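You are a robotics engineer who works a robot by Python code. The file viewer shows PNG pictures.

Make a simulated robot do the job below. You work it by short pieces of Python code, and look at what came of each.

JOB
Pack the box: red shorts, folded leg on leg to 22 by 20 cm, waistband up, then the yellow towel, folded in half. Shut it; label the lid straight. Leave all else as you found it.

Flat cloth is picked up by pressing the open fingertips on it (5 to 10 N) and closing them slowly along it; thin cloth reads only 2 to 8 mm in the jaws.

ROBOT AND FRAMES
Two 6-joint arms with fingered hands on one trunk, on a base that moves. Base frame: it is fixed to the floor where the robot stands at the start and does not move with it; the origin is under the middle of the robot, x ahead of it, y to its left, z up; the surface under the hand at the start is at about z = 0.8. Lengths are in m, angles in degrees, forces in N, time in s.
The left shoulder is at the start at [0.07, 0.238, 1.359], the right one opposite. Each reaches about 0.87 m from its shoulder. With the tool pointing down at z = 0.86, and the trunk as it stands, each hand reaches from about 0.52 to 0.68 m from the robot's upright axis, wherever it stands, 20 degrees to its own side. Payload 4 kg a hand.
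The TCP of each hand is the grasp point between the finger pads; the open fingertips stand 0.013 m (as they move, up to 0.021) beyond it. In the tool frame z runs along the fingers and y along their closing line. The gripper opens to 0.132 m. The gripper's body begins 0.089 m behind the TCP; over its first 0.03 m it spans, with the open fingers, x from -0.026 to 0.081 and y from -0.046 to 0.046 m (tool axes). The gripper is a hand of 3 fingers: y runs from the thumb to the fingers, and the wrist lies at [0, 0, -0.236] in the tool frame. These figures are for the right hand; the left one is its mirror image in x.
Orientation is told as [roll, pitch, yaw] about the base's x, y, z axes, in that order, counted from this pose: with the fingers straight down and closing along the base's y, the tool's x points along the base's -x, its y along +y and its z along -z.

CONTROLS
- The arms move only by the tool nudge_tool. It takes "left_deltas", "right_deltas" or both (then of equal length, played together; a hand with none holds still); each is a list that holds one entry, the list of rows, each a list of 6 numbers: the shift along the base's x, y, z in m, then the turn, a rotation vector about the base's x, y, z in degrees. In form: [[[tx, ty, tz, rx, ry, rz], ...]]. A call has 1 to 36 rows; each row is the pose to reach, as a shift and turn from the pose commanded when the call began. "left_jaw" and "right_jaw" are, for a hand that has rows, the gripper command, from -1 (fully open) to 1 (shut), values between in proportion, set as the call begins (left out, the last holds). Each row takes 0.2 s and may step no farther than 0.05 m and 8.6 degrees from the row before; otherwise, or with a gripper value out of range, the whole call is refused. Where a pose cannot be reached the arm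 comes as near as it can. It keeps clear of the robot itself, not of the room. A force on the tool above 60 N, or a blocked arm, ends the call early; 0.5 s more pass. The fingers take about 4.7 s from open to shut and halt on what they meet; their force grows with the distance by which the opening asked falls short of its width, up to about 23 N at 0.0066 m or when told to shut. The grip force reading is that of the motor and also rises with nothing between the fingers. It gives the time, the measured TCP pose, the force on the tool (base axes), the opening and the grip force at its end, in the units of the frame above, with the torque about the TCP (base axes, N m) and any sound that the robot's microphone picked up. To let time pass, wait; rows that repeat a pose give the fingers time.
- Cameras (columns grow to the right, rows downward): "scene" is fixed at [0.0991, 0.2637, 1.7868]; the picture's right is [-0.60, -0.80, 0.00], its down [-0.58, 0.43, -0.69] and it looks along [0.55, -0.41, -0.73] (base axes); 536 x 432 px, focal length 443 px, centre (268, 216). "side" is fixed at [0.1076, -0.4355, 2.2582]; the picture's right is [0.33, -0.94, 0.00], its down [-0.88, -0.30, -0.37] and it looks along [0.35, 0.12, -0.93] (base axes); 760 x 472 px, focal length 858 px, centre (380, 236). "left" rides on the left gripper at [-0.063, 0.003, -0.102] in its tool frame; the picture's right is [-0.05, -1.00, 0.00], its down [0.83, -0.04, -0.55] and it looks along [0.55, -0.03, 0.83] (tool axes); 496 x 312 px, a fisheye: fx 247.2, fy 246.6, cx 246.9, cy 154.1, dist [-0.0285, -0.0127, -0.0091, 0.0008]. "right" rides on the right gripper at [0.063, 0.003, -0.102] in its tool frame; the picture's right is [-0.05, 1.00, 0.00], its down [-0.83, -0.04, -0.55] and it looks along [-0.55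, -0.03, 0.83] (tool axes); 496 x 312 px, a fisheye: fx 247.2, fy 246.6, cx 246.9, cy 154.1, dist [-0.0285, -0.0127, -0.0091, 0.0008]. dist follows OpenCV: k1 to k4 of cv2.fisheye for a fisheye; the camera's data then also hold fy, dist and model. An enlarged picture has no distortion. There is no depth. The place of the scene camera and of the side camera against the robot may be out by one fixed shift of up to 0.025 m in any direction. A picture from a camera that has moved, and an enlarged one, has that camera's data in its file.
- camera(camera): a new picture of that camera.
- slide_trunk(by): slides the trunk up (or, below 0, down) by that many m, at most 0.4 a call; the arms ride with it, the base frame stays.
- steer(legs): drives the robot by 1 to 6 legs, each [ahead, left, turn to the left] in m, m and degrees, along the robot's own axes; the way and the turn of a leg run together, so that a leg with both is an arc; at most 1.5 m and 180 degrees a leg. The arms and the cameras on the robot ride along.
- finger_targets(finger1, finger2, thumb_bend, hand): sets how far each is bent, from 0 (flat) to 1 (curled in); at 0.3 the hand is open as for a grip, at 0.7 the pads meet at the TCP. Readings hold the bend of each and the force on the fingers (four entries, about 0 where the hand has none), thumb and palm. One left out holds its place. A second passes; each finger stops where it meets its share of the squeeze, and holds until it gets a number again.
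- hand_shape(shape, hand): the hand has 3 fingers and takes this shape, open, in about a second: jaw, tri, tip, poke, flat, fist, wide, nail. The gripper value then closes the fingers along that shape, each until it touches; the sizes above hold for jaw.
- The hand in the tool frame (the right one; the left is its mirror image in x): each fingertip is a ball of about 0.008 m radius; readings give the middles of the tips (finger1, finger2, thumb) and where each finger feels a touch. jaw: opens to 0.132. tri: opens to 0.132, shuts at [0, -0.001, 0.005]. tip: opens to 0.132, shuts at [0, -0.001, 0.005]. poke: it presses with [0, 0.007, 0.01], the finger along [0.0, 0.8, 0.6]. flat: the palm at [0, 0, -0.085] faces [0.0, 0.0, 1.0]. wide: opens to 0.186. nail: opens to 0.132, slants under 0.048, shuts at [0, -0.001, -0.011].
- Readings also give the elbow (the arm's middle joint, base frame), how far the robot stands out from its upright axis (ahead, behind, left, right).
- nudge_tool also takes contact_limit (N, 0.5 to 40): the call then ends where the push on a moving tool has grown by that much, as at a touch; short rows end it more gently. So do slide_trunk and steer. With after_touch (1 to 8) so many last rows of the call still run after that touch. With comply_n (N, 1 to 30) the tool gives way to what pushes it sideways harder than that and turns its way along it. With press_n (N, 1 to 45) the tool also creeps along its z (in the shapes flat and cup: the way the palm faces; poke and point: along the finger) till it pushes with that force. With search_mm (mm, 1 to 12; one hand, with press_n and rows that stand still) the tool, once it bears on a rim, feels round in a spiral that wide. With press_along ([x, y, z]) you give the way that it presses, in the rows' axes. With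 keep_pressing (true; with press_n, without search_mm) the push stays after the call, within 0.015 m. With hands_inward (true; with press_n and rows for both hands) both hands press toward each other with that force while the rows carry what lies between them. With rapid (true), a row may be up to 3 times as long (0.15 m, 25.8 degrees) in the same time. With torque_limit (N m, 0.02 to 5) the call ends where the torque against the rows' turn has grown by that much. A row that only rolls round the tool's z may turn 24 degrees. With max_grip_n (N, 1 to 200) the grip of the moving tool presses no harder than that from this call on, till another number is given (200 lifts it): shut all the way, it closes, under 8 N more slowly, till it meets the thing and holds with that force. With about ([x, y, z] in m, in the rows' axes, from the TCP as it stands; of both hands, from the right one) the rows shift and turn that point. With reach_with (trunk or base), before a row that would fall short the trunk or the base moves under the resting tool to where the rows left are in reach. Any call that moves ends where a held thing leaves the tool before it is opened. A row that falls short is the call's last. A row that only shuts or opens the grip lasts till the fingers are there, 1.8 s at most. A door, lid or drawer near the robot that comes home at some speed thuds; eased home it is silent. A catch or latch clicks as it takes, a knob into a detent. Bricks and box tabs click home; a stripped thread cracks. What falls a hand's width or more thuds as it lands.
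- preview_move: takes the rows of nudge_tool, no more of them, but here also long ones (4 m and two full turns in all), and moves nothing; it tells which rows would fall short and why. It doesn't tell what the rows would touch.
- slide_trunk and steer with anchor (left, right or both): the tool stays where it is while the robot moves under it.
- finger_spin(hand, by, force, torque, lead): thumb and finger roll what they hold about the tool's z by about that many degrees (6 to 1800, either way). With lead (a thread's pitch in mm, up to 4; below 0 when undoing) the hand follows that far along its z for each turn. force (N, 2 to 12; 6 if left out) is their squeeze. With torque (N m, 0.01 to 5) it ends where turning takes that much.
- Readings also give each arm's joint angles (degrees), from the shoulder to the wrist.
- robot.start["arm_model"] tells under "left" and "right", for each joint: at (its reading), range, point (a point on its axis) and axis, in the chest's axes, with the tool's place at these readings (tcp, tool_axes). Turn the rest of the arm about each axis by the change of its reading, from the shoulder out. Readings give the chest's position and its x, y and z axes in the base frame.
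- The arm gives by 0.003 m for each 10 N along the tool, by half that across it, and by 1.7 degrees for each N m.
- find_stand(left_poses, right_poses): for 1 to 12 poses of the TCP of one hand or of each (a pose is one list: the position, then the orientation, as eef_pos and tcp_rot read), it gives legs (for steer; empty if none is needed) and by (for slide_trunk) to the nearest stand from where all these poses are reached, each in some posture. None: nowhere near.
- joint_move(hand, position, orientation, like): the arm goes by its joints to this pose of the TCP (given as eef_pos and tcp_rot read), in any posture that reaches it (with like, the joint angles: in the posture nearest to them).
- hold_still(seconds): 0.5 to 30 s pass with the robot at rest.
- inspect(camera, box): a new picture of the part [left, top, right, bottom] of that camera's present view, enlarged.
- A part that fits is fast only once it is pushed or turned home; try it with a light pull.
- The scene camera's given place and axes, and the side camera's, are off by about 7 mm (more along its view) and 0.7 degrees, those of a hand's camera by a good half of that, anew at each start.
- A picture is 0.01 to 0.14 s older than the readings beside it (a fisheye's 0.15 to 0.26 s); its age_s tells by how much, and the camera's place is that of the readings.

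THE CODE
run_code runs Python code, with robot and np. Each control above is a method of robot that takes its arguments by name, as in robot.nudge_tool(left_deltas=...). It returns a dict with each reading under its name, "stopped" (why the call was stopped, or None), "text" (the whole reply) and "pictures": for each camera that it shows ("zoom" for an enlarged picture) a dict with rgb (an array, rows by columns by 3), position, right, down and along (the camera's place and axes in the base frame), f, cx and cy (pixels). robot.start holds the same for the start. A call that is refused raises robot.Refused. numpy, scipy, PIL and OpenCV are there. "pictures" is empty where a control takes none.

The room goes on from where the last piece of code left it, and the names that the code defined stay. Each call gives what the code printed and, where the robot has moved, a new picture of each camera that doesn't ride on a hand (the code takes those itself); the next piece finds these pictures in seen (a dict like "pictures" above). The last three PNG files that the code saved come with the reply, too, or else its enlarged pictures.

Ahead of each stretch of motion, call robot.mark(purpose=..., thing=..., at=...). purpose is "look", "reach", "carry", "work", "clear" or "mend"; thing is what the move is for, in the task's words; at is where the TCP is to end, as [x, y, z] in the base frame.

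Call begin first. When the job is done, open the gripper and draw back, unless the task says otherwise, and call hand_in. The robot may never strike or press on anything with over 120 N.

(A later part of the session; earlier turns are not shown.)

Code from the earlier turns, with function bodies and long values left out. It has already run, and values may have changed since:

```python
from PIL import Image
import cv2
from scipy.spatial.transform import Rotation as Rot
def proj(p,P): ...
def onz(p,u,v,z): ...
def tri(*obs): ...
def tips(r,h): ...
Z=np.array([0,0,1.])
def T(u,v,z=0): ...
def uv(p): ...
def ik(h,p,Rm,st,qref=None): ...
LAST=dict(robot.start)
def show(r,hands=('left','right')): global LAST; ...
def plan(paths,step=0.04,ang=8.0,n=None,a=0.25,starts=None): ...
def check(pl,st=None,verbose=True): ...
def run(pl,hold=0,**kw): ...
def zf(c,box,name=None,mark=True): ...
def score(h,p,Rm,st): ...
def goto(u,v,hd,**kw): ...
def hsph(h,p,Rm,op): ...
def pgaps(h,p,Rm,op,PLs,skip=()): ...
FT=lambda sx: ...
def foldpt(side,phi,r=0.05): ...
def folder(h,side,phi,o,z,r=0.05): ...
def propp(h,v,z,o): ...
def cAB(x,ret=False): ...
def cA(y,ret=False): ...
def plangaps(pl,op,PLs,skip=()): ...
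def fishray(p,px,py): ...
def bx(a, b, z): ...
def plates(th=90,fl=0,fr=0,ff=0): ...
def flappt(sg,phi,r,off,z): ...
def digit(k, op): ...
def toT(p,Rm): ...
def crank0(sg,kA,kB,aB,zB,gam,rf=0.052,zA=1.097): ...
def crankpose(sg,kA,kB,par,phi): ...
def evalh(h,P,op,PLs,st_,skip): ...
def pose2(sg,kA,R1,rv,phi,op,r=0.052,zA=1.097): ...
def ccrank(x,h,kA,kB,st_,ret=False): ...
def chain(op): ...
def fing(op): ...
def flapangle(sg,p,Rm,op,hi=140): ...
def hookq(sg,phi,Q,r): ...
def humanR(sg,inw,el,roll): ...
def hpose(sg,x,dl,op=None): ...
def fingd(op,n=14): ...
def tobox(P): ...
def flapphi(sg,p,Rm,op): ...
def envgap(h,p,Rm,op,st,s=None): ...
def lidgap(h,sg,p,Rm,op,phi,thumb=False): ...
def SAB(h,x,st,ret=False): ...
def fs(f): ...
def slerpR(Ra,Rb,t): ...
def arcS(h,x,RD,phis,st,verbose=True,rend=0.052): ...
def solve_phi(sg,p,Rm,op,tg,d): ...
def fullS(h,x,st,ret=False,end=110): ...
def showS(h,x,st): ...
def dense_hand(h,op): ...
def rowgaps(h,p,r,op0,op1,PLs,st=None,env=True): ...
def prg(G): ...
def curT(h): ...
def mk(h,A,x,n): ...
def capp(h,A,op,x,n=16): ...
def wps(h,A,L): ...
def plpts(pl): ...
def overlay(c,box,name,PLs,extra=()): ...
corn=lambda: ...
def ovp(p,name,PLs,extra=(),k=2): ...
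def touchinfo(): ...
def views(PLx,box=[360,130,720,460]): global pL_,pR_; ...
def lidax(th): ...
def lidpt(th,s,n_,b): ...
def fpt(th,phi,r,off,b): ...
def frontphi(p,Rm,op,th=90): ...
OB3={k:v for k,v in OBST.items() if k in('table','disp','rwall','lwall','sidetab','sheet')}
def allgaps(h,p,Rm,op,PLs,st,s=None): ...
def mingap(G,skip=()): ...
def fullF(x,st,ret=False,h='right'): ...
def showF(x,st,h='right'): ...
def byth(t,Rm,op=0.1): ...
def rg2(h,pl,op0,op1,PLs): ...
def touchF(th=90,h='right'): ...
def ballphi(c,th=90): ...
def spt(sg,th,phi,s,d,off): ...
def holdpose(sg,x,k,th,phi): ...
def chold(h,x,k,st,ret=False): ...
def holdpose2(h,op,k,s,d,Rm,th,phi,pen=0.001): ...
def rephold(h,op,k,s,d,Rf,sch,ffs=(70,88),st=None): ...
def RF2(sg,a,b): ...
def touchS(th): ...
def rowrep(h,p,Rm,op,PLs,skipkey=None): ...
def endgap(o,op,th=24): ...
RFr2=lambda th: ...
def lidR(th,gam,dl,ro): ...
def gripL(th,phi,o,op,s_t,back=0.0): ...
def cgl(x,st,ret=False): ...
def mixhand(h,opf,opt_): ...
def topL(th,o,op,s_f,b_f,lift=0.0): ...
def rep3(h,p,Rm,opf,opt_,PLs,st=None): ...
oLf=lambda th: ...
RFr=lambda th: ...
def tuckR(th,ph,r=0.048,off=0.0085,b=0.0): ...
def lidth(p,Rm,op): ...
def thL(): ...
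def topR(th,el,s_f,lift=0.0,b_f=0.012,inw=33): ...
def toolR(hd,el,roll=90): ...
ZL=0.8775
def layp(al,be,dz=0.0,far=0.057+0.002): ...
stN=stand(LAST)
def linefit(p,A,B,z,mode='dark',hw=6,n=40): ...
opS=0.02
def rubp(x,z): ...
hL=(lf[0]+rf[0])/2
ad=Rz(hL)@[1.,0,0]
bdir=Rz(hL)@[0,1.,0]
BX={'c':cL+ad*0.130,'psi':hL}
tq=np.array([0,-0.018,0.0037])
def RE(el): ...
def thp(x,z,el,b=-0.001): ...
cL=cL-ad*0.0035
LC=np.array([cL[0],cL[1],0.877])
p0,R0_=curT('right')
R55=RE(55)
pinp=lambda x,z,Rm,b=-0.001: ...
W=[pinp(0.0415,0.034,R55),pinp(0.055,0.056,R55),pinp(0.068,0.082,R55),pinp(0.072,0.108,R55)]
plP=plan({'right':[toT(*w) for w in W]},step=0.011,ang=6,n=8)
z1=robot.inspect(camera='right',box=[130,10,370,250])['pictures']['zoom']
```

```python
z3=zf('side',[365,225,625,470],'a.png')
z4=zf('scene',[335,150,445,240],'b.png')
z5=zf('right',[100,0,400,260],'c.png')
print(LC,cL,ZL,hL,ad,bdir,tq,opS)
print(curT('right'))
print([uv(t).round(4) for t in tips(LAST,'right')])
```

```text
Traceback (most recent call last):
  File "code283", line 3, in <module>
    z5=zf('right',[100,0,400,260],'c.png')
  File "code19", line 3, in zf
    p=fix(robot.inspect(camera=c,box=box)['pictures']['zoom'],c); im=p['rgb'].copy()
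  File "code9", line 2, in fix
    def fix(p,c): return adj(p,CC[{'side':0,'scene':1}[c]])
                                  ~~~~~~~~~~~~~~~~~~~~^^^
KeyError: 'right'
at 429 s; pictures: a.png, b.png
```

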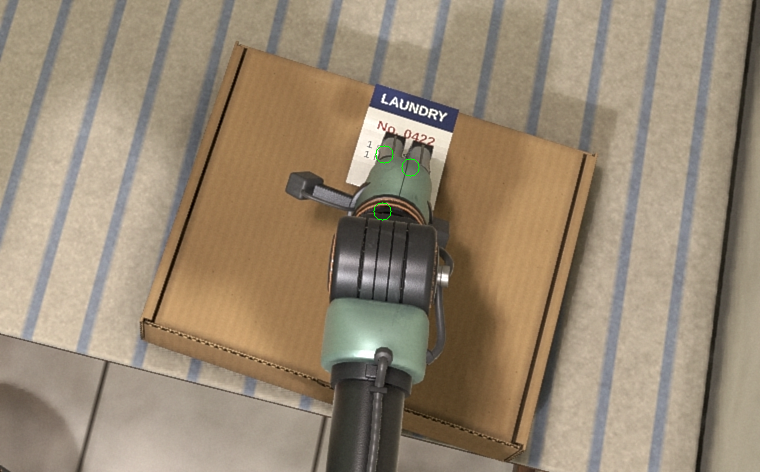

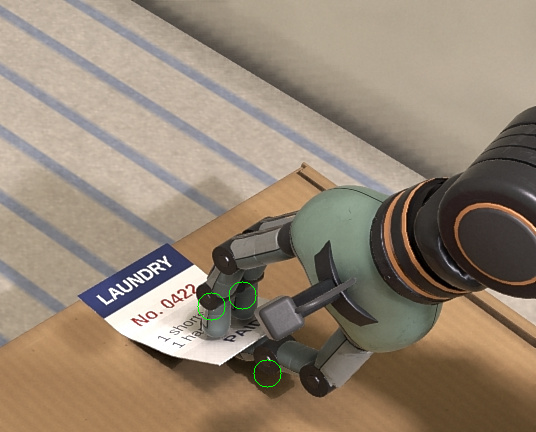

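```python
z5=robot.inspect(camera='right',box=[100,0,400,260])['pictures']['zoom']
im=z5['rgb'].copy()
for t in tips(LAST,'right'):
    u_,v_=proj(z5,t); cv2.circle(im,(int(u_),int(v_)),int(0.008*z5['f']/((t-z5['position'])@z5['along'])),(0,255,0),1)
Image.fromarray(im).save('c.png')
z4=zf('scene',[350,195,410,235],'b.png')
print(LC,cL,ZL,hL,ad,bdir,tq,opS)
print(curT('right'))
print([uv(t).round(4) for t in tips(LAST,'right')])
```

```text
[ 0.4906 -0.5361  0.877 ] [ 0.4906 -0.5361  0.877 ] 0.8775 -4.36 [ 0.9971 -0.076   0.    ] [0.076  0.9971 0.    ] [ 0.     -0.018   0.0037] 0.02
(array([ 0.5315, -0.5392,  0.9168]), array([[ 0.0767,  0.8137,  0.5763],
       [ 0.9971, -0.0636, -0.0429],
       [ 0.0017,  0.5779, -0.8161]]))
[array([ 0.5419, -0.5279,  0.9199]), array([ 0.5375, -0.5517,  0.9162]), array([ 0.5021, -0.5372,  0.8896])]
at 429 s; pictures: c.png, b.png
```

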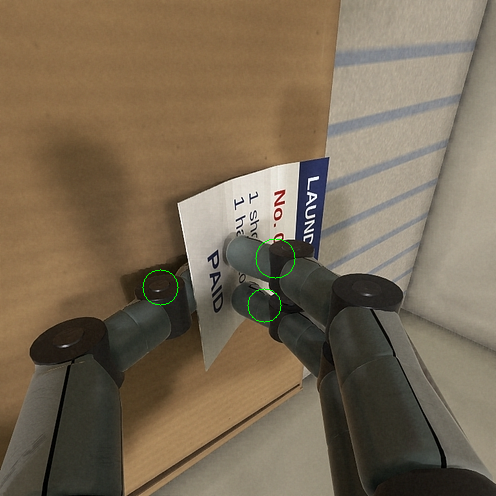

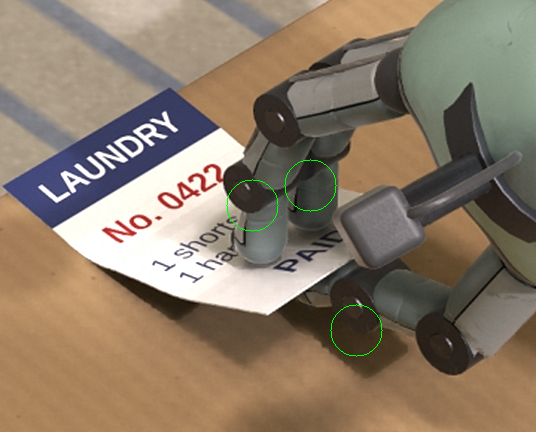

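```python
r=show(robot.hold_still(seconds=0.5),('right',))
print(LAST['right_bend'],LAST['right_fingertips'],LAST.get('right_touch'))
print([uv(t).round(4) for t in tips(LAST,'right')])
def hz(name,box=[100,0,400,260]):
    z5=robot.inspect(camera='right',box=box)['pictures']['zoom']
    im=z5['rgb'].copy()
    for t in tips(LAST,'right'):
        u_,v_=proj(z5,t); cv2.circle(im,(int(u_),int(v_)),int(0.008*z5['f']/((t-z5['position'])@z5['along'])),(0,255,0),1)
    Image.fromarray(im).save(name); return z5
z5=hz('c.png')
z4=zf('scene',[350,195,410,235],'b.png')
z3=zf('side',[365,225,625,470],'a.png')
```

```text
t=429.2 stopped=None base [ 0.0722 -0.059   1.3611] hd -5.5
  right uvz [ 0.5288 -0.5404  0.9115] yaw,roll,pitch [-93.7  -2.5 -35.1] F [-0.2  0.   0.6] open 0.0 grip 6.0 ff [1.4, 1.1, 0.1, 0.1, 0.8, 0.0] q [-12.5, 47.2, 0.0, 103.9, 39.3, -52.4, 11.5]
[0.71, 0.71, 0.7] [[0.0123, 0.0053, 0.0056], [-0.0119, 0.0052, 0.006], [-0.0005, -0.0097, 0.0046]] [[0.0124, -0.0005, 0.0049], [-0.0126, -0.0012, 0.0058], [-0.0007, -0.0018, 0.006]]
[array([ 0.5373, -0.5288,  0.91  ]), array([ 0.5356, -0.5529,  0.9096]), array([ 0.5235, -0.5405,  0.9021])]
at 429 s; pictures: scene, side, c.png, b.png, a.png
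```

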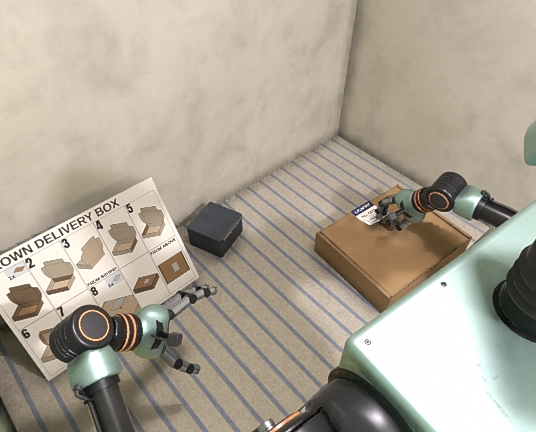

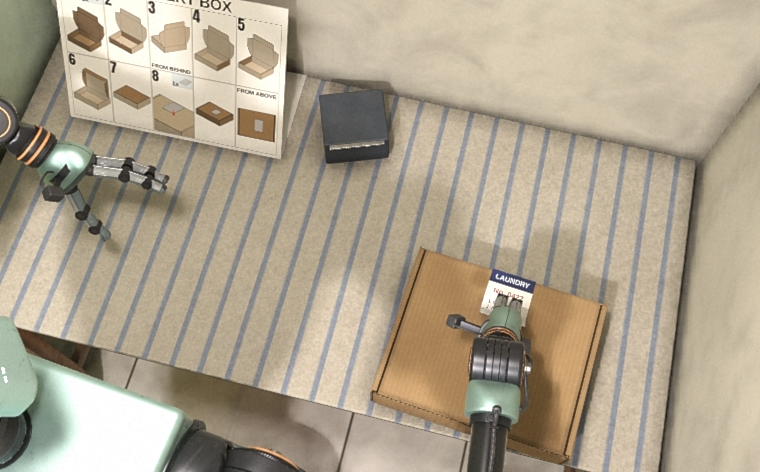

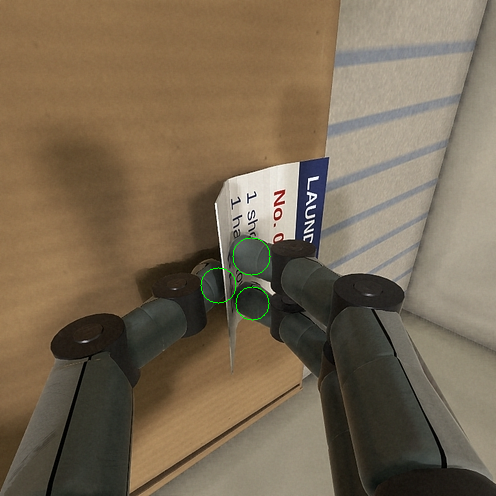

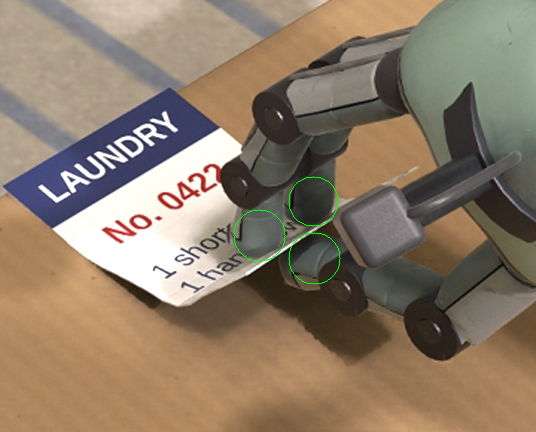

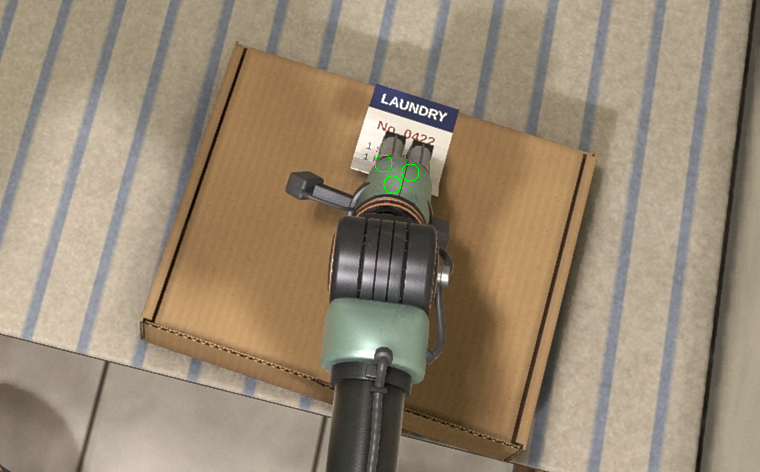

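```python
for A,B,m in [((244,47),(153,321),'dark'),((586,154),(516,440),'dark')]:
    print(linefit(z3,A,B,0.877,m))
for q in [(244,47),(586,154),(516,440),(153,321),(374,85),(459,109)]:
    print(q,uv(onz(z3,*q,0.877)).round(4))
print('far-left',[np.round(x,4) for x in (uv(tri((z3,374,85),(z4,5,188),(z5,328,157))[0]),tri((z3,374,85),(z4,5,188),(z5,328,157))[1])])
print('h2-left',[np.round(x,4) for x in (uv(tri((z4,168,305),(z5,228,178))[0]),tri((z4,168,305),(z5,228,178))[1])])
print('near-right',[np.round(x,4) for x in (uv(tri((z4,415,169),(z5,232,372))[0]),tri((z4,415,169),(z5,232,372))[1])])
print('far-right',[np.round(x,4) for x in (uv(tri((z3,459,109),(z4,171,88))[0]),tri((z3,459,109),(z4,171,88))[1])])
```

```text
(175.47, array([ 0.4926, -0.3796]), 3e-05)
(175.3, array([ 0.4686, -0.689 ]), 3e-05)
(244, 47) [ 0.6256 -0.3888  0.877 ]
(586, 154) [ 0.6003 -0.7008  0.877 ]
(516, 440) [ 0.3434 -0.6812  0.877 ]
(153, 321) [ 0.3662 -0.3699  0.877 ]
(374, 85) [ 0.6183 -0.5088  0.877 ]
(459, 109) [ 0.6144 -0.586   0.877 ]
far-left [array([ 0.6168, -0.5084,  0.8813]), array([0.0003, 0.0009, 0.0009])]
h2-left [array([ 0.5459, -0.5022,  0.8884]), array([0.0015, 0.0015])]
near-right [array([ 0.5178, -0.5807,  0.9161]), array([0.0025, 0.0025])]
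far-right [array([ 0.6128, -0.5856,  0.8804]), array([0.0003, 0.0003])]
at 429 s; pictures: none, as the robot has not moved
```

```python
hL=-4.6; ad=np.array([np.cos(np.radians(hL)),np.sin(np.radians(hL)),0]); adir=ad; bdir=np.array([-ad[1],ad[0],0])
LC=np.array([0.4839,-0.5352,0.879]); cL=LC.copy(); ZL=0.879
p0,R0_=curT('right'); pin0=p0+R0_@np.array([0,0,0.0045]); print((pin0-LC)@ad,(pin0-LC)@bdir,(pin0-LC)[2])
b0=(pin0-LC)@bdir
dR=R0_@RE(55).T; print(Rot.from_matrix(dR).as_rotvec(degrees=True))
w=[(0.0505,0.041,58),(0.067,0.055,64),(0.075,0.073,68),(0.080,0.090,68),(0.080,0.112,68)]
pl=plan({'right':[toT(*pinp(x,z,dR@RE(e),b0)) for x,z,e in w]},step=0.008,ang=3)
print(len(pl['right'][0])); print(check(pl))
# look ahead: poses for laying and pressing
for e in (75,85,95,100):
    pp=toT(*pinp(-0.03,0.024,RE(e)))
    pl2=plan({'right':[pp]})
    print(e,check(pl2))
```

```text
0.04777928364848272 -0.0016112796562905117 0.028822853558113315
[ 0.084  -0.2072  0.1998]
18
 plan right rows 18 margin 29 maxdq 4 v range -0.54 -0.52 bad [] qend [ 10.  43. 101.  43. -86.   7.] elbow [ 0.17 -0.53  1.14]
True
 plan right rows 4 margin 36 maxdq 7 v range -0.55 -0.53 bad [] qend [-13.  53. 108.  47. -74.  14.] elbow [ 0.08 -0.55  1.17]
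75 True
 plan right rows 6 margin 24 maxdq 9 v range -0.54 -0.53 bad [] qend [ -2.  44. 102.  44. -91.   7.] elbow [ 0.12 -0.53  1.13]
85 True
 plan right rows 7 margin 10 maxdq 11 v range -0.54 -0.50 bad [] qend [   8.   37.   94.   37. -105.    1.] elbow [ 0.16 -0.5   1.11]
95 True
 plan right rows 8 margin 4 maxdq 11 v range -0.54 -0.49 bad [] qend [  12.   33.   89.   33. -111.   -2.] elbow [ 0.18 -0.49  1.11]
100 True
at 429 s; pictures: none, as the robot has not moved
```

```python
robot.mark(purpose='mend',thing='label',at=pl['right'][0][-1].round(3).tolist())
r=run(pl,hold=2,contact_limit=4)
z5=hz('c.png'); z4=zf('scene',[335,160,435,240],'b.png'); z3=zf('side',[365,225,625,470],'a.png')
print(LAST['right_bend'],LAST.get('right_touch'))
```

```text
t=434.2 stopped=None base [ 0.073  -0.0593  1.3611] hd -5.5
  right uvz [ 0.5613 -0.5438  0.995 ] yaw,roll,pitch [-93.9  -1.8 -22. ] F [-0.4  0.1 -2.4] open 0.0 grip 9.1 ff [4.1, 4.0, 0.1, 0.1, 9.2, 0.1] q [9.5, 44.0, 0.0, 101.6, 43.1, -85.7, 6.8]
   right joints allow a turn about the tool's z of: [160.0, -170.0]
[0.72, 0.72, 0.69] [[0.0117, -0.0031, 0.0041], [-0.0125, -0.0029, 0.0042], [0.0003, -0.0035, 0.005]]
at 434 s; pictures: scene, side, c.png, b.png, a.png
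```

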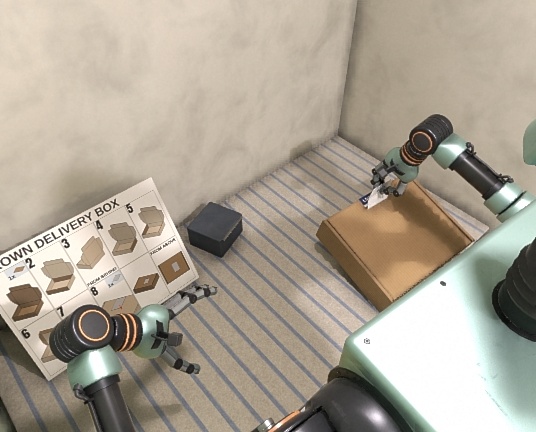

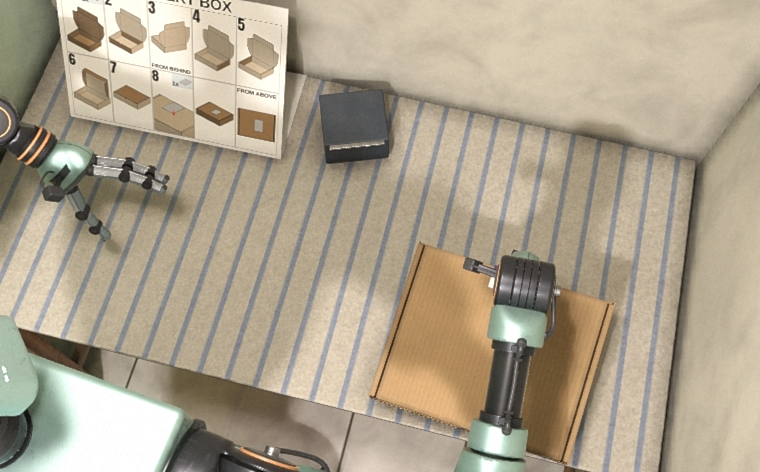

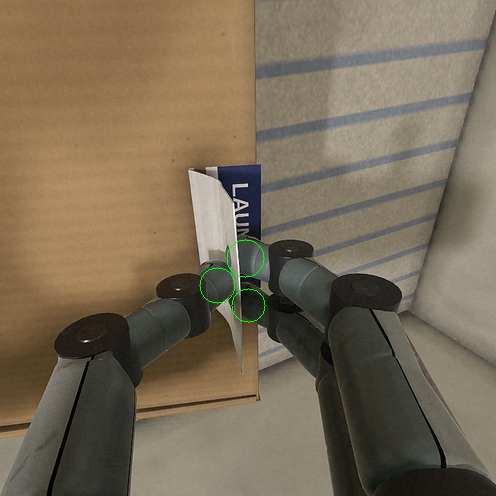

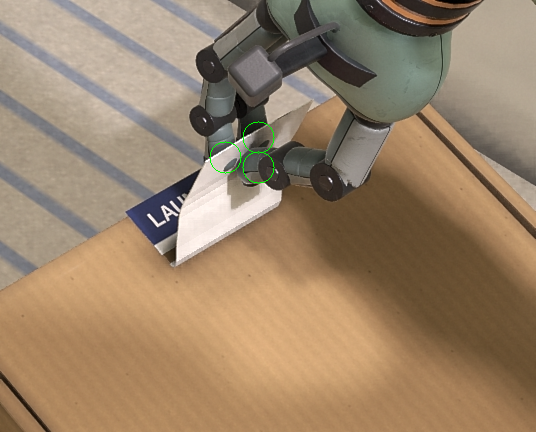

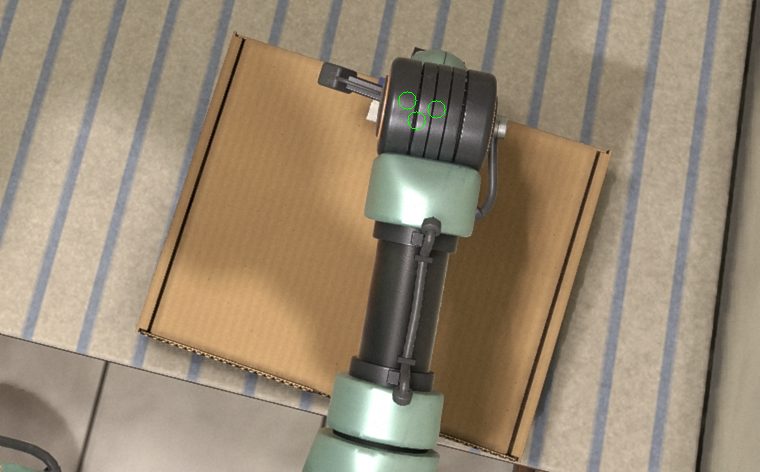

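```python
def rel(P): d=uv(P)-LC; return np.array([d@ad,d@bdir,d[2]]).round(4)
for nm,o in [('far-left',((z4,126,212),(z5,261,165))),('h1-left',((z4,176,264),(z5,189,168))),('h2-left',((z4,179,213),(z5,217,178))),('near-left',((z4,206,161),(z5,234,203))),('near-right',((z4,311,101),(z5,243,374)))]:
    X,e=tri(*o); print(nm,rel(X),np.round(e,4))
z6=zf('scene',[300,160,500,320],'b.png')
for nm,o in [('BL',((z3,237,33),(z6,(324-300)*536/200,(218-160)*536/200))),('FR',((z3,516,459),(z6,(474-300)*536/200,(239-160)*536/200)))]:
    X,e=tri(*o); print(nm,rel(X),uv(X).round(4),np.round(e,4))
print(z6['rgb'].shape)
```

```text
far-left [0.112  0.0373 0.0675] [0.0008 0.0008]
h1-left [0.0748 0.0388 0.062 ] [0.0002 0.0002]
h2-left [0.0795 0.0387 0.0935] [0.0008 0.0008]
near-left [0.0709 0.0394 0.1354] [0.0008 0.0008]
near-right [ 0.07   -0.0314  0.1361] [0.0007 0.0007]
BL [0.1123 0.162  0.0733] [ 0.6089 -0.3827  0.9523] [0.002 0.002]
FR [-0.1425 -0.1592  0.0044] [ 0.3291 -0.6825  0.8834] [0.0019 0.0019]
(432, 536, 3)
at 434 s; pictures: b.png
```

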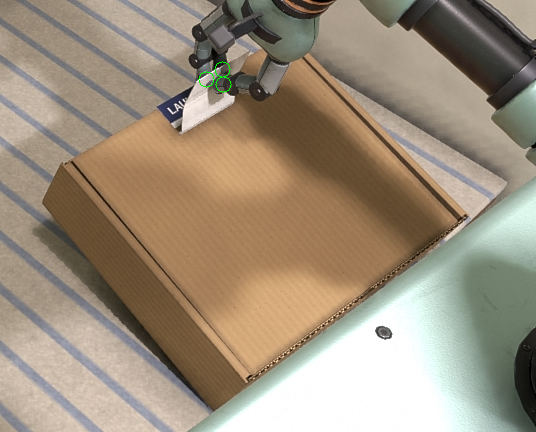

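```python
print(stN)
w=[(0.108,0.069,68),(0.128,0.062,68),(0.146,0.060,68),(0.146,0.051,68)]
pl=plan({'right':[toT(*pinp(x,z,dR@RE(e),b0)) for x,z,e in w]},step=0.009,ang=3)
print(check(pl))
```

```text
(0.0777, -0.0513, -0.5, 1.3611)
 plan right rows 18 margin 29 maxdq 2 v range -0.54 -0.47 bad [] qend [ 21.  29.  80.  30. -80.  -6.] elbow [ 0.23 -0.47  1.11]
True
at 434 s; pictures: none, as the robot has not moved
```

```python
robot.mark(purpose='mend',thing='box',at=pl['right'][0][-1].round(3).tolist())
r=run(pl,hold=2,contact_limit=5)
z5=hz('c.png'); z4=zf('scene',[335,160,435,240],'b.png'); z3=zf('side',[365,225,625,470],'a.png')
print(LAST['right_bend'],LAST.get('right_touch'))
```

```text
t=439.6 stopped=stopped in row 19 (right hand): the force on the tool changed by as much as was asked; the commanded pose now lies on the row's line, as far along as the tool got base [ 0.0729 -0.0588  1.3611] hd -5.5
  right uvz [ 0.6277 -0.548   0.9393] yaw,roll,pitch [-94.   -1.5 -22.5] F [ 0.1 -0.   1.1] open 0.0 grip 9.7 ff [4.4, 4.5, 0.1, 0.0, 9.4, 0.1] q [21.2, 29.8, 0.0, 80.8, 30.9, -80.7, -5.8]
   right joints allow a turn about the tool's z of: [170.0, -160.0] | stopped in row 19 (right hand): the force on the tool changed by as much as was asked; the commanded pose now lies on the row's line, as far along as the tool got
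[0.72, 0.72, 0.69] [[0.0117, -0.0021, 0.0047], [-0.0124, -0.0029, 0.0049], [0.0, -0.0035, 0.0039]]
at 440 s; pictures: scene, side, c.png, b.png, a.png
```

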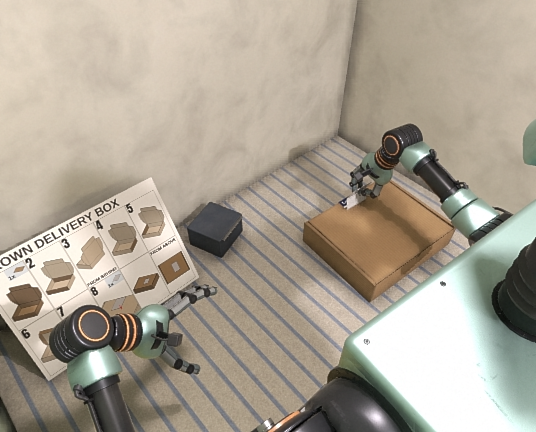

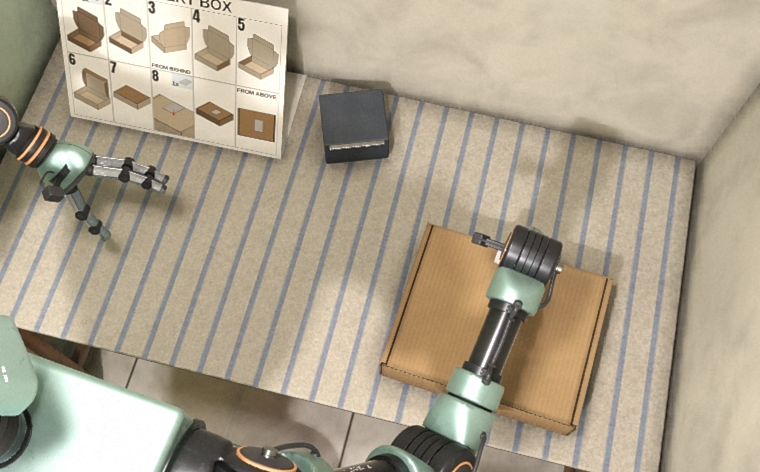

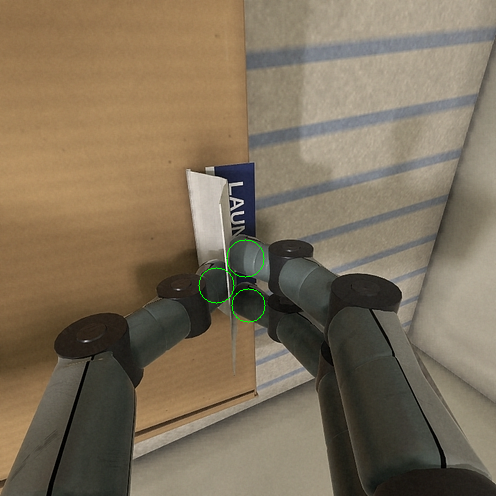

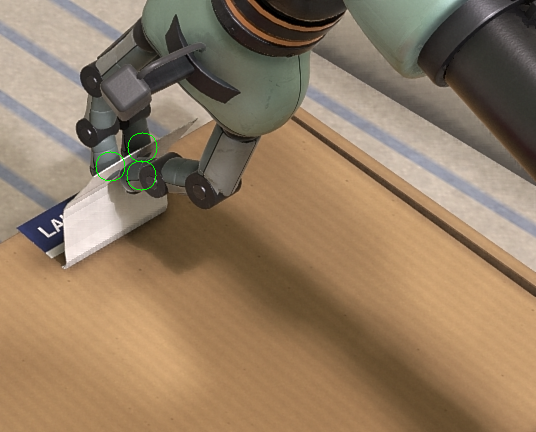

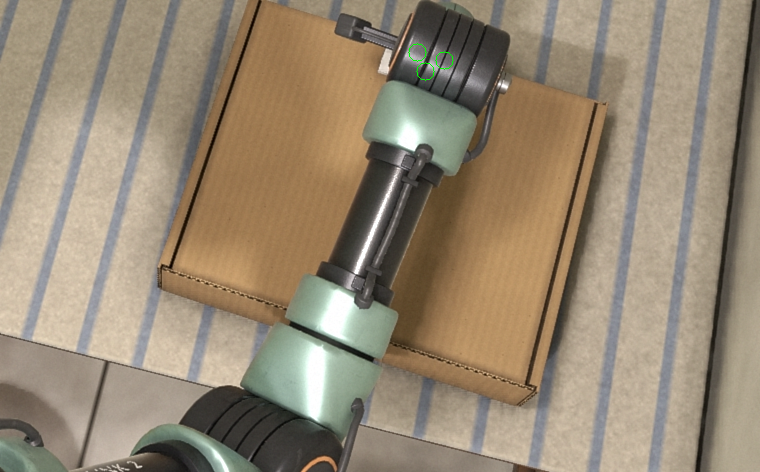

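```python
z3=zf('side',[365,210,625,455],'a.png')
sh=15*472/245
A=[(260,1+sh),(595,104+sh),(526,385+sh),(172,268+sh)]
print(linefit(z3,A[0],A[3],0.879),linefit(z3,A[1],A[2],0.879))
C=np.array([uv(onz(z3,*q,0.879)) for q in A]); print(C.round(4),C.mean(0).round(4))
for nm,o in [('far-left',((z4,17,228),(z5,254,162))),('h1-left',((z4,66,267),(z5,186,169))),('h2-left',((z4,63,208),(z5,222,178))),('near-left',((z4,93,176),(z5,227,203))),('near-right',((z4,199,118),(z5,233,372)))]:
    X,e=tri(*o); print(nm,uv(X).round(4),np.round(e,4))
```

```text
(175.66, array([ 0.5397, -0.3825]), 3e-05) (175.51, array([ 0.515 , -0.6914]), 2e-05)
[[ 0.6719 -0.3929  0.879 ]
 [ 0.6474 -0.7014  0.879 ]
 [ 0.389  -0.6816  0.879 ]
 [ 0.4136 -0.3746  0.879 ]] [ 0.5305 -0.5376  0.879 ]
far-left [ 0.6652 -0.5101  0.8832] [0.0008 0.0008]
h1-left [ 0.6272 -0.5064  0.8853] [0.0006 0.0006]
h2-left [ 0.634  -0.5056  0.9237] [0.0019 0.0019]
near-left [ 0.6224 -0.5065  0.9556] [0.0001 0.0001]
near-right [ 0.6152 -0.5818  0.9531] [0.0017 0.0017]
at 440 s; pictures: a.png
```

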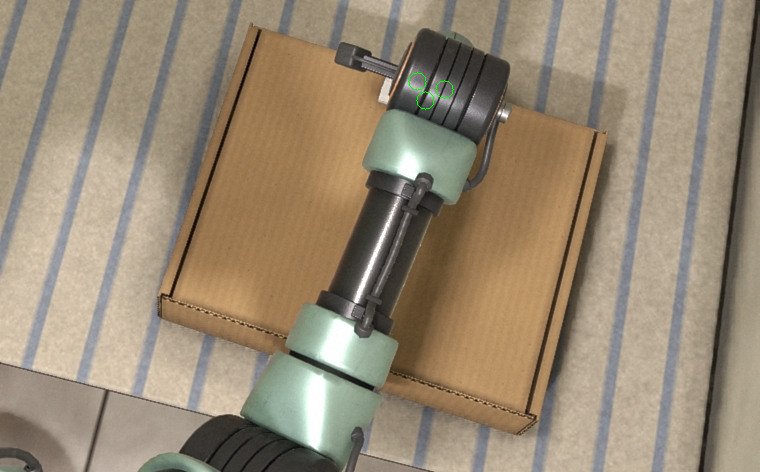

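```python
hL=-4.42; ad=np.array([np.cos(np.radians(hL)),np.sin(np.radians(hL)),0]); adir=ad; bdir=np.array([-ad[1],ad[0],0])
LC=np.array([0.5305,-0.5376,0.879]); cL=LC.copy()
print('left now',curT('left'))
def RLf(hd,el,roll=0):
    z=np.array([np.cos(np.radians(el))*np.cos(np.radians(hd)),np.cos(np.radians(el))*np.sin(np.radians(hd)),-np.sin(np.radians(el))])
    y=np.cross([0,0,1.],z); y/=np.linalg.norm(y); up=np.cross(z,y); y=y*np.cos(np.radians(roll))+up*np.sin(np.radians(roll))
    return np.c_[np.cross(y,z),y,z]
print(RLf(-50,40).round(2))
res=[]
Rposes=[toT(*pinp(0.10,0.055,RE(68))),toT(*pinp(0.10,0.12,RE(68))),toT(*pinp(-0.03,0.025,RE(68))),toT(*pinp(-0.08,0.03,RE(55)))]
for bv in (-0.058,-0.12,-0.18,-0.24,-0.30):
  for hd in (-5.5,-15,-25):
    for cz in (1.361,1.29,1.22):
        c=T(0.072,bv,0); st=(c[0],c[1],hd+5,cz)
        sr=min(score('right',*p,st) for p in Rposes)
        best=None
        for lh in (-45,-60,-75):
          for el in (30,40,50):
            for roll in (0,):
                Rm=RLf(lh,el,roll)
                sl=min(score('left',*toT(LC+ad*x+bdir*b+Z*z,Rm),st) for x,b,z in [(0.085,0.075,0.015),(0.035,0.01,0.015),(0.085,0.075,0.06)])
                if best is None or sl>best[0]: best=(round(sl),lh,el,roll)
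        res.append((bv,hd,cz,round(sr),best))
for r_ in res:
    if r_[3]>-5 and r_[4][0]>-5: print(r_)
```

```text
left now (array([0.5189, 0.0648, 1.0296]), array([[ 0.873 ,  0.4723, -0.122 ],
       [ 0.2323, -0.6225, -0.7474],
       [-0.4289,  0.6241, -0.6531]]))
[[-0.41  0.77  0.49]
 [ 0.49  0.64 -0.59]
 [-0.77  0.   -0.64]]
at 440 s; pictures: none, as the robot has not moved
```

```python
for r_ in res: print(r_)
```

```text
(-0.058, -5.5, 1.361, 25, (-75, -60, 30, 0))
(-0.058, -5.5, 1.29, -80, (-72, -60, 30, 0))
(-0.058, -5.5, 1.22, -83, (-70, -75, 30, 0))
(-0.058, -15, 1.361, 24, (-72, -60, 30, 0))
(-0.058, -15, 1.29, 14, (-56, -60, 30, 0))
(-0.058, -15, 1.22, 6, (-53, -75, 40, 0))
(-0.058, -25, 1.361, 23, (-36, -60, 30, 0))
(-0.058, -25, 1.29, 18, (-36, -75, 50, 0))
(-0.058, -25, 1.22, 7, (-43, -75, 50, 0))
(-0.12, -5.5, 1.361, 20, (-70, -60, 30, 0))
(-0.12, -5.5, 1.29, -84, (-55, -75, 40, 0))
(-0.12, -5.5, 1.22, -87, (-63, -75, 50, 0))
(-0.12, -15, 1.361, 20, (-36, -75, 30, 0))
(-0.12, -15, 1.29, 10, (-52, -75, 50, 0))
(-0.12, -15, 1.22, 2, (-60, -75, 50, 0))
(-0.12, -25, 1.361, 13, (-31, -75, 30, 0))
(-0.12, -25, 1.29, 14, (-42, -75, 30, 0))
(-0.12, -25, 1.22, 4, (-50, -75, 50, 0))
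(-0.18, -5.5, 1.361, 16, (-46, -75, 30, 0))
(-0.18, -5.5, 1.29, 6, (-62, -75, 30, 0))
(-0.18, -5.5, 1.22, -90, (-76, -75, 50, 0))
(-0.18, -15, 1.361, 18, (-40, -75, 30, 0))
(-0.18, -15, 1.29, 8, (-53, -75, 30, 0))
(-0.18, -15, 1.22, -1, (-65, -75, 30, 0))
(-0.18, -25, 1.361, -8, (-28, -75, 30, 0))
(-0.18, -25, 1.29, -12, (-37, -75, 30, 0))
(-0.18, -25, 1.22, -14, (-47, -75, 30, 0))
(-0.24, -5.5, 1.361, 14, (-46, -75, 30, 0))
(-0.24, -5.5, 1.29, 3, (-59, -75, 30, 0))
(-0.24, -5.5, 1.22, -7, (-73, -75, 30, 0))
(-0.24, -15, 1.361, -6, (-35, -75, 30, 0))
(-0.24, -15, 1.29, -11, (-46, -75, 30, 0))
(-0.24, -15, 1.22, -19, (-58, -75, 30, 0))
(-0.24, -25, 1.361, -33, (-19, -75, 30, 0))
(-0.24, -25, 1.29, -50, (-27, -75, 30, 0))
(-0.24, -25, 1.22, -69, (-37, -75, 30, 0))
(-0.3, -5.5, 1.361, -17, (-39, -75, 30, 0))
(-0.3, -5.5, 1.29, -33, (-51, -75, 30, 0))
(-0.3, -5.5, 1.22, -59, (-64, -75, 30, 0))
(-0.3, -15, 1.361, -46, (-24, -75, 30, 0))
(-0.3, -15, 1.29, -74, (-34, -75, 30, 0))
(-0.3, -15, 1.22, -105, (-45, -75, 30, 0))
(-0.3, -25, 1.361, -72, (-6, -75, 30, 0))
(-0.3, -25, 1.29, -98, (-12, -75, 30, 0))
(-0.3, -25, 1.22, -88, (-20, -75, 30, 0))
at 440 s; pictures: none, as the robot has not moved
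```

```python
am=robot.start['arm_model']
print([(j['range']) for j in am['left']['joints']] if isinstance(am['left'],dict) and 'joints' in am['left'] else am['left'])
for bv,hd in [(-0.18,-15),(-0.24,-15),(-0.3,-25),(-0.3,-5.5),(-0.4,-5.5),(-0.5,-5.5)]:
    c=T(0.072,bv,0); st=(c[0],c[1],hd+5,1.361)
    s=ik('left',*toT(LC+ad*0.085+bdir*0.075+Z*0.015,RLf(-75,30)),st)
    s2=ik('right',*Rposes[0],st); s3=ik('right',*Rposes[3],st)
    print(bv,hd,None if s is None else (s['q'].round(0),round(s['mg'])),None if s2 is None else (s2['q'].round(0),round(s2['mg']),uv(s2['el']).round(2)),None if s3 is None else (s3['q'].round(0),round(s3['mg']),uv(s3['el']).round(2)))
```

```text
{'at': [24.58, 0.02, 0.0, 81.47, 0.03, -106.0, 90.01], 'range': [[-66.0, 170.0], [-23.0, 147.0], [0.0, 0.0], [2.0, 144.0], [-164.0, 164.0], [-115.0, 115.0], [-172.0, 172.0]], 'point': [[0.067, 0.1693, 0.0004], [0.067, 0.2391, 0.0003], [0.1072, 0.239, -0.087], [0.2281, 0.2389, -0.2784], [0.3334, 0.2389, -0.279], [0.5395, 0.239, -0.2192], [0.5396, 0.2389, -0.2742]], 'axis': [[0.0, -1.0, 0.0011], [0.9085, 0.0004, 0.4179], [0.0, 0.0, 0.0], [0.0001, -1.0, 0.0007], [-0.9604, -0.0003, -0.2785], [0.0, -1.0, 0.0013], [-0.003, 0.0013, 1.0]], 'slides': [False, False, False, False, False, False, False], 'tcp': [0.5402, 0.2387, -0.4556], 'tool_axes': [[-1.0, -0.0002, -0.003], [-0.0002, 1.0, -0.0013], [0.003, -0.0013, -1.0]]}
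-0.18 -15 (array([ 22., -22.,  55.,  38., -48.,  14.]), -21) (array([ 26.,  -2.,  82.,   2., -87., -10.]), 18, array([ 0.24, -0.46,  1.09])) (array([-16.,  10., 122.,  13., -71.,  -5.]), 22, array([ 0.01, -0.46,  1.05]))
-0.24 -15 (array([ 16., -17.,  67.,  41., -55.,  14.]), -14) (array([ 24., -11.,  85.,  -7., -87.,  -9.]), -1, array([ 0.24, -0.47,  1.08])) (array([-19., -10., 125.,   0., -72., -17.]), -3, array([ 0.02, -0.42,  1.05]))
-0.3 -25 (array([  4.,  -0.,  85.,  53., -56.,  23.]), 19) (array([ 26., -30.,  73., -22., -79., -12.]), -38, array([ 0.23, -0.46,  1.12])) (array([-22., -44., 118., -16., -63., -46.]), -72, array([ 0.07, -0.32,  1.14]))
-0.3 -5.5 (array([ 17., -19.,  64.,  41., -61.,   8.]), -18) (array([ 16.,  -8.,  96.,  -8., -90.,  -2.]), 1, array([ 0.24, -0.51,  1.07])) (array([-28., -17., 130.,  -8., -67., -13.]), -17, array([ 0.01, -0.44,  1.08]))
-0.4 -5.5 (array([ 13.,  -8.,  74.,  51., -69.,   9.]), 4) (array([ 15., -26.,  93., -25., -85.,  -2.]), -34, array([ 0.23, -0.52,  1.09])) (array([ -69.,  240.,  126.,   17.,  -44., -133.]), -93, array([ 0.3 , -0.38,  1.39]))
-0.5 -5.5 (array([ 11.,   5.,  77.,  64., -72.,   8.]), 28) (array([ 14., -40.,  84., -40., -78.,   3.]), -62, array([ 0.22, -0.55,  1.13])) None
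at 440 s; pictures: none, as the robot has not moved
```

```python
res=[]
pR,RR_=curT('right')
Rp2=[toT(pR,RR_),toT(pR+Z*0.06-ad*0.03,RR_)]
Rp3=[toT(*pinp(-0.03,0.025,RE(68))),toT(*pinp(-0.03,0.025,RE(92)))]
for bu in (0.072,0.02,-0.03):
 for bv in (-0.058,-0.12,-0.18,-0.24,-0.30):
  for hd in (-5.5,-15,-25,-35):
    for cz in (1.361,1.42):
        c=T(bu,bv,0); st=(c[0],c[1],hd+5,cz)
        sr=min(score('right',*p,st) for p in Rp2)
        if sr<2: continue
        s3=min(score('right',*p,st) for p in Rp3)
        best=None
        for lh in (-75,-90,-105):
          for el in (20,30,40):
                Rm=RLf(lh,el,0)
                sl=min(score('left',*toT(LC+ad*x+bdir*b+Z*z,Rm),st) for x,b,z in [(0.08,0.125,0.018),(0.08,0.135,0.05)])
                if best is None or sl>best[0]: best=(round(sl),lh,el)
        res.append((bu,bv,hd,cz,round(sr),round(s3),best))
for r_ in sorted(res,key=lambda r_:-min(r_[4],r_[6][0]))[:25]: print(r_)
```

```text
(0.02, -0.12, -25, 1.361, 16, 10, (13, -90, 30))
(0.072, -0.12, -25, 1.361, 16, 10, (9, -105, 40))
(-0.03, -0.24, -15, 1.361, 8, -6, (15, -75, 30))
(0.072, -0.12, -25, 1.42, 13, 13, (7, -90, 30))
(-0.03, -0.3, -5.5, 1.361, 8, -3, (6, -75, 40))
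(0.02, -0.18, -15, 1.361, 20, 9, (3, -90, 40))
(0.02, -0.3, -5.5, 1.361, 3, -5, (6, -90, 40))
(0.02, -0.3, -5.5, 1.42, 3, -2, (5, -75, 30))
(-0.03, -0.18, -15, 1.361, 19, 14, (3, -75, 40))
(0.072, -0.058, -25, 1.361, 23, 13, (1, -90, 20))
(0.072, -0.18, -15, 1.361, 16, 4, (1, -90, 20))
(0.072, -0.18, -15, 1.42, 18, 14, (1, -90, 30))
(0.02, -0.18, -15, 1.42, 18, 16, (-1, -75, 30))
(0.072, -0.24, -5.5, 1.361, 13, 1, (-2, -90, 20))
(0.02, -0.24, -5.5, 1.361, 17, 4, (-5, -75, 20))
(0.02, -0.12, -15, 1.361, 24, 11, (-8, -75, 20))
(0.072, -0.12, -15, 1.361, 19, 6, (-9, -90, 20))
(0.072, -0.24, -5.5, 1.42, 23, 11, (-9, -75, 20))
(0.02, -0.24, -5.5, 1.42, 24, 14, (-9, -75, 40))
(0.072, -0.058, -25, 1.42, 19, 24, (-11, -75, 30))
(0.072, -0.18, -5.5, 1.361, 16, 3, (-16, -90, 30))
(0.02, -0.18, -5.5, 1.361, 19, 6, (-17, -75, 30))
(0.072, -0.12, -15, 1.42, 28, 16, (-18, -75, 30))
(0.072, -0.18, -5.5, 1.42, 25, 13, (-22, -75, 30))
(0.072, -0.058, -15, 1.361, 22, 9, (-25, -75, 20))
at 440 s; pictures: none, as the robot has not moved
```

```python
for k,v in list(globals().items()):
    if isinstance(v,(tuple,list)) and len(v)==4 and all(isinstance(x,(int,float,np.floating)) for x in v) and 0.9<v[3]<1.6:
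        print(k,uv([v[0],v[1],0])[:2].round(3),round(v[2]-5,1),round(v[3],3))
    if isinstance(v,dict) and 'robot x, y, heading' in v:
        q=v['robot x, y, heading']; print('dict',k,uv([q[0],q[1],0])[:2].round(3),q[2]-5,v.get('stands out'))
print(OB3)
```

```text
st0 [ 0.003 -0.002] -5.1 1.359
dict LAST [ 0.068 -0.056] -5.5 [0.63, 0.27, 0.44, 0.48]
SA [ 0.04 -0.  ] 25 1.45
SB [-0.  -0.1] -48 1.47
dict r [ 0.068 -0.056] -5.5 [0.63, 0.27, 0.44, 0.48]
sb [-0.324 -0.136] -6.5 1.32
stn [-0.037 -0.168] -5.9 1.32
st [-0.03 -0.3 ] -35 1.42
st2 [ 0.02  -0.127] -41 1.125
stl [-0.275 -0.144] -41.8 1.15
st_ [ 0.1   -0.167] -42.8 1.45
st3 [ 0.035 -0.118] -10 1.37
stU [-0.038 -0.128] -35.4 1.362
st4 [-0.08  0.08] 13.0 1.1
st4h [-0.085  0.078] 13 1.37
st5 [-0.045 -0.125] -35.5 1.109
st1 [-0.275 -0.12 ] -35.5 1.3
st6 [ 0.098 -0.17 ] -42.7 1.362
stN [ 0.073 -0.058] -5.5 1.361
stL [ 0.07 -0.06] -4.0 1.361
{'table': ((0.337, -0.85, 0.765), (0.96, 0.44, 0.8)), 'disp': ((0.755, -0.29, 0.8), (0.94, -0.12, 0.876)), 'rwall': ((-2, -1, 0), (2, -0.853, 2)), 'lwall': ((-2, 0.442, 0), (2, 0.6, 2)), 'sidetab': ((-1, -0.86, 0), (0.01, -0.47, 0.92)), 'sheet': ((0.77, -0.085, 0.8), (0.95, 0.4, 1.0))}
at 440 s; pictures: none, as the robot has not moved
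```

```python
res=[]
Rp3=[toT(*pinp(-0.03,0.025,RE(68))),toT(*pinp(-0.03,0.025,RE(90))),toT(*pinp(0.02,0.10,RE(68)))]
for bu in (0.06,0.04,0.02):
 for bv in (-0.10,-0.125,-0.15):
  for hd in (-19,-22,-25,-28):
        cz=1.361
        c=T(bu,bv,0); st=(c[0],c[1],hd+5,cz)
        sr=min(score('right',*p,st) for p in Rp2)
        if sr<2: continue
        s3=min(score('right',*p,st) for p in Rp3)
        best=None
        for lh in (-80,-90,-100):
          for el in (30,38):
                Rm=RLf(lh,el,0)
                sl=min(score('left',*toT(LC+ad*x+bdir*b+Z*z,Rm),st) for x,b,z in [(0.08,0.11,0.018),(0.08,0.12,0.05)])
                if best is None or sl>best[0]: best=(round(sl),lh,el)
        res.append((bu,bv,hd,cz,round(sr),round(s3),best))
for r_ in sorted(res,key=lambda r_:-min(r_[4],r_[5],r_[6][0]))[:12]: print(r_)
```

```text
(0.06, -0.1, -28, 1.361, 15, 10, (11, -100, 38))
(0.06, -0.125, -25, 1.361, 14, 10, (11, -100, 30))
(0.04, -0.1, -28, 1.361, 15, 10, (11, -90, 30))
(0.06, -0.15, -22, 1.361, 14, 9, (11, -100, 30))
(0.04, -0.125, -25, 1.361, 15, 9, (9, -90, 30))
(0.02, -0.125, -25, 1.361, 15, 9, (10, -90, 38))
(0.04, -0.15, -22, 1.361, 14, 8, (8, -90, 30))
(0.04, -0.1, -25, 1.361, 18, 16, (7, -90, 30))
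(0.02, -0.15, -22, 1.361, 15, 7, (10, -90, 30))
(0.06, -0.1, -25, 1.361, 19, 13, (5, -100, 38))
(0.04, -0.125, -22, 1.361, 19, 13, (5, -90, 30))
(0.06, -0.125, -22, 1.361, 19, 11, (4, -100, 38))
at 440 s; pictures: none, as the robot has not moved
```

```python
RLh=RLf(-92,32,0); pLh=LC+ad*0.08+bdir*0.11+Z*0.021
robot.mark(purpose='mend',thing='box (hold it down to peel the label)',at=T(*pLh).round(3).tolist())
r=goto(0.045,-0.115,-26,anchor='right')
print(curT('left'),curT('right'))
z5=hz('c.png'); z3=zf('side',[365,210,625,455],'a.png')
```

```text
t=442.9 stopped=None base [ 0.0512 -0.1174  1.3611] hd -25.9
  left uvz [ 0.5116 -0.1554  1.0294] yaw,roll,pitch [173.6 -41.2  29.7] F [-0.7  1.1  1.2] open 0.13 grip 0.0 ff [0.1, 0.1, 0.0, 0.1, 0.1, 0.0] q [9.3, 24.5, 0.0, 107.0, 77.6, -102.9, -34.2]
  right uvz [ 0.6316 -0.5434  0.9392] yaw,roll,pitch [-93.7  -1.2 -22.3] F [0.1 0.2 0.9] open 0.0 grip 8.8 ff [4.5, 4.7, 0.0, 0.0, 8.8, 0.0] q [43.4, -7.7, 0.0, 53.3, 1.3, -75.5, -17.6]
(array([ 0.5116, -0.1554,  1.0294]), array([[ 0.8995,  0.2283, -0.3726],
       [-0.0834, -0.7472, -0.6593],
       [-0.4289,  0.6241, -0.6531]])) (array([ 0.6316, -0.5434,  0.9392]), array([[ 0.068 ,  0.9229,  0.3789],
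       [ 0.9977, -0.0649, -0.021 ],
       [ 0.0052,  0.3795, -0.9252]]))
at 443 s; pictures: scene, side, c.png, a.png
```

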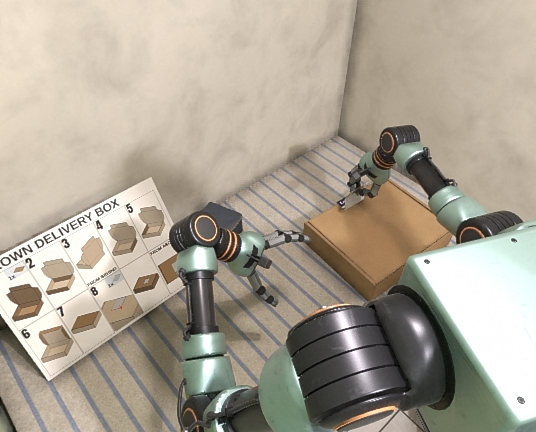

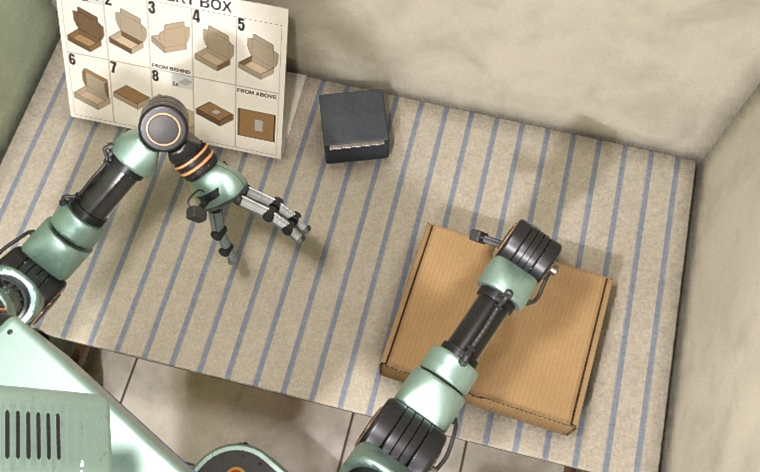

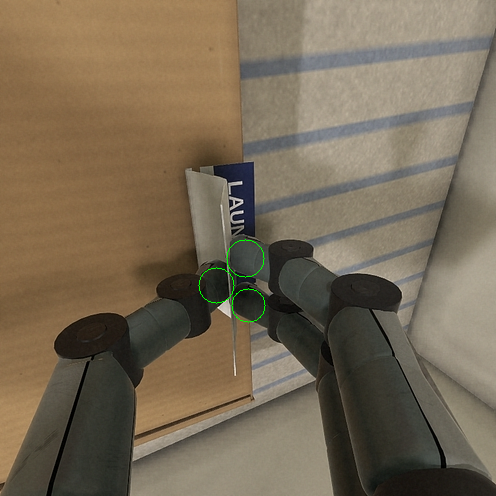

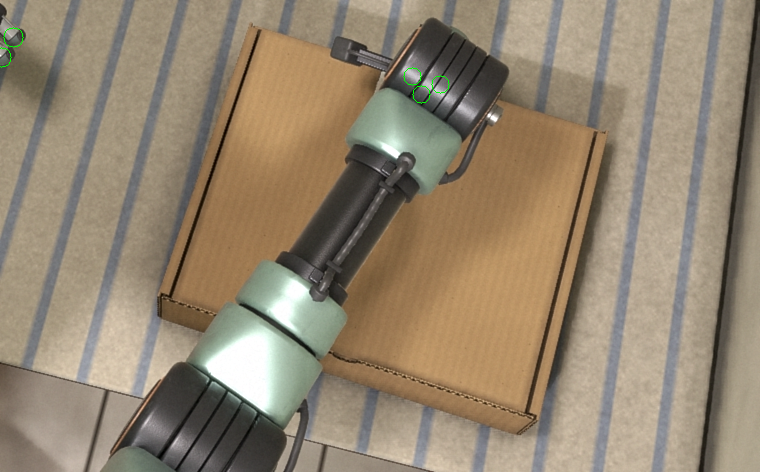

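```python
z5=hz('c.png',[180,60,290,170]); z4=zf('scene',[325,180,385,225],'b.png')
```

```text
at 443 s; pictures: c.png, b.png
```

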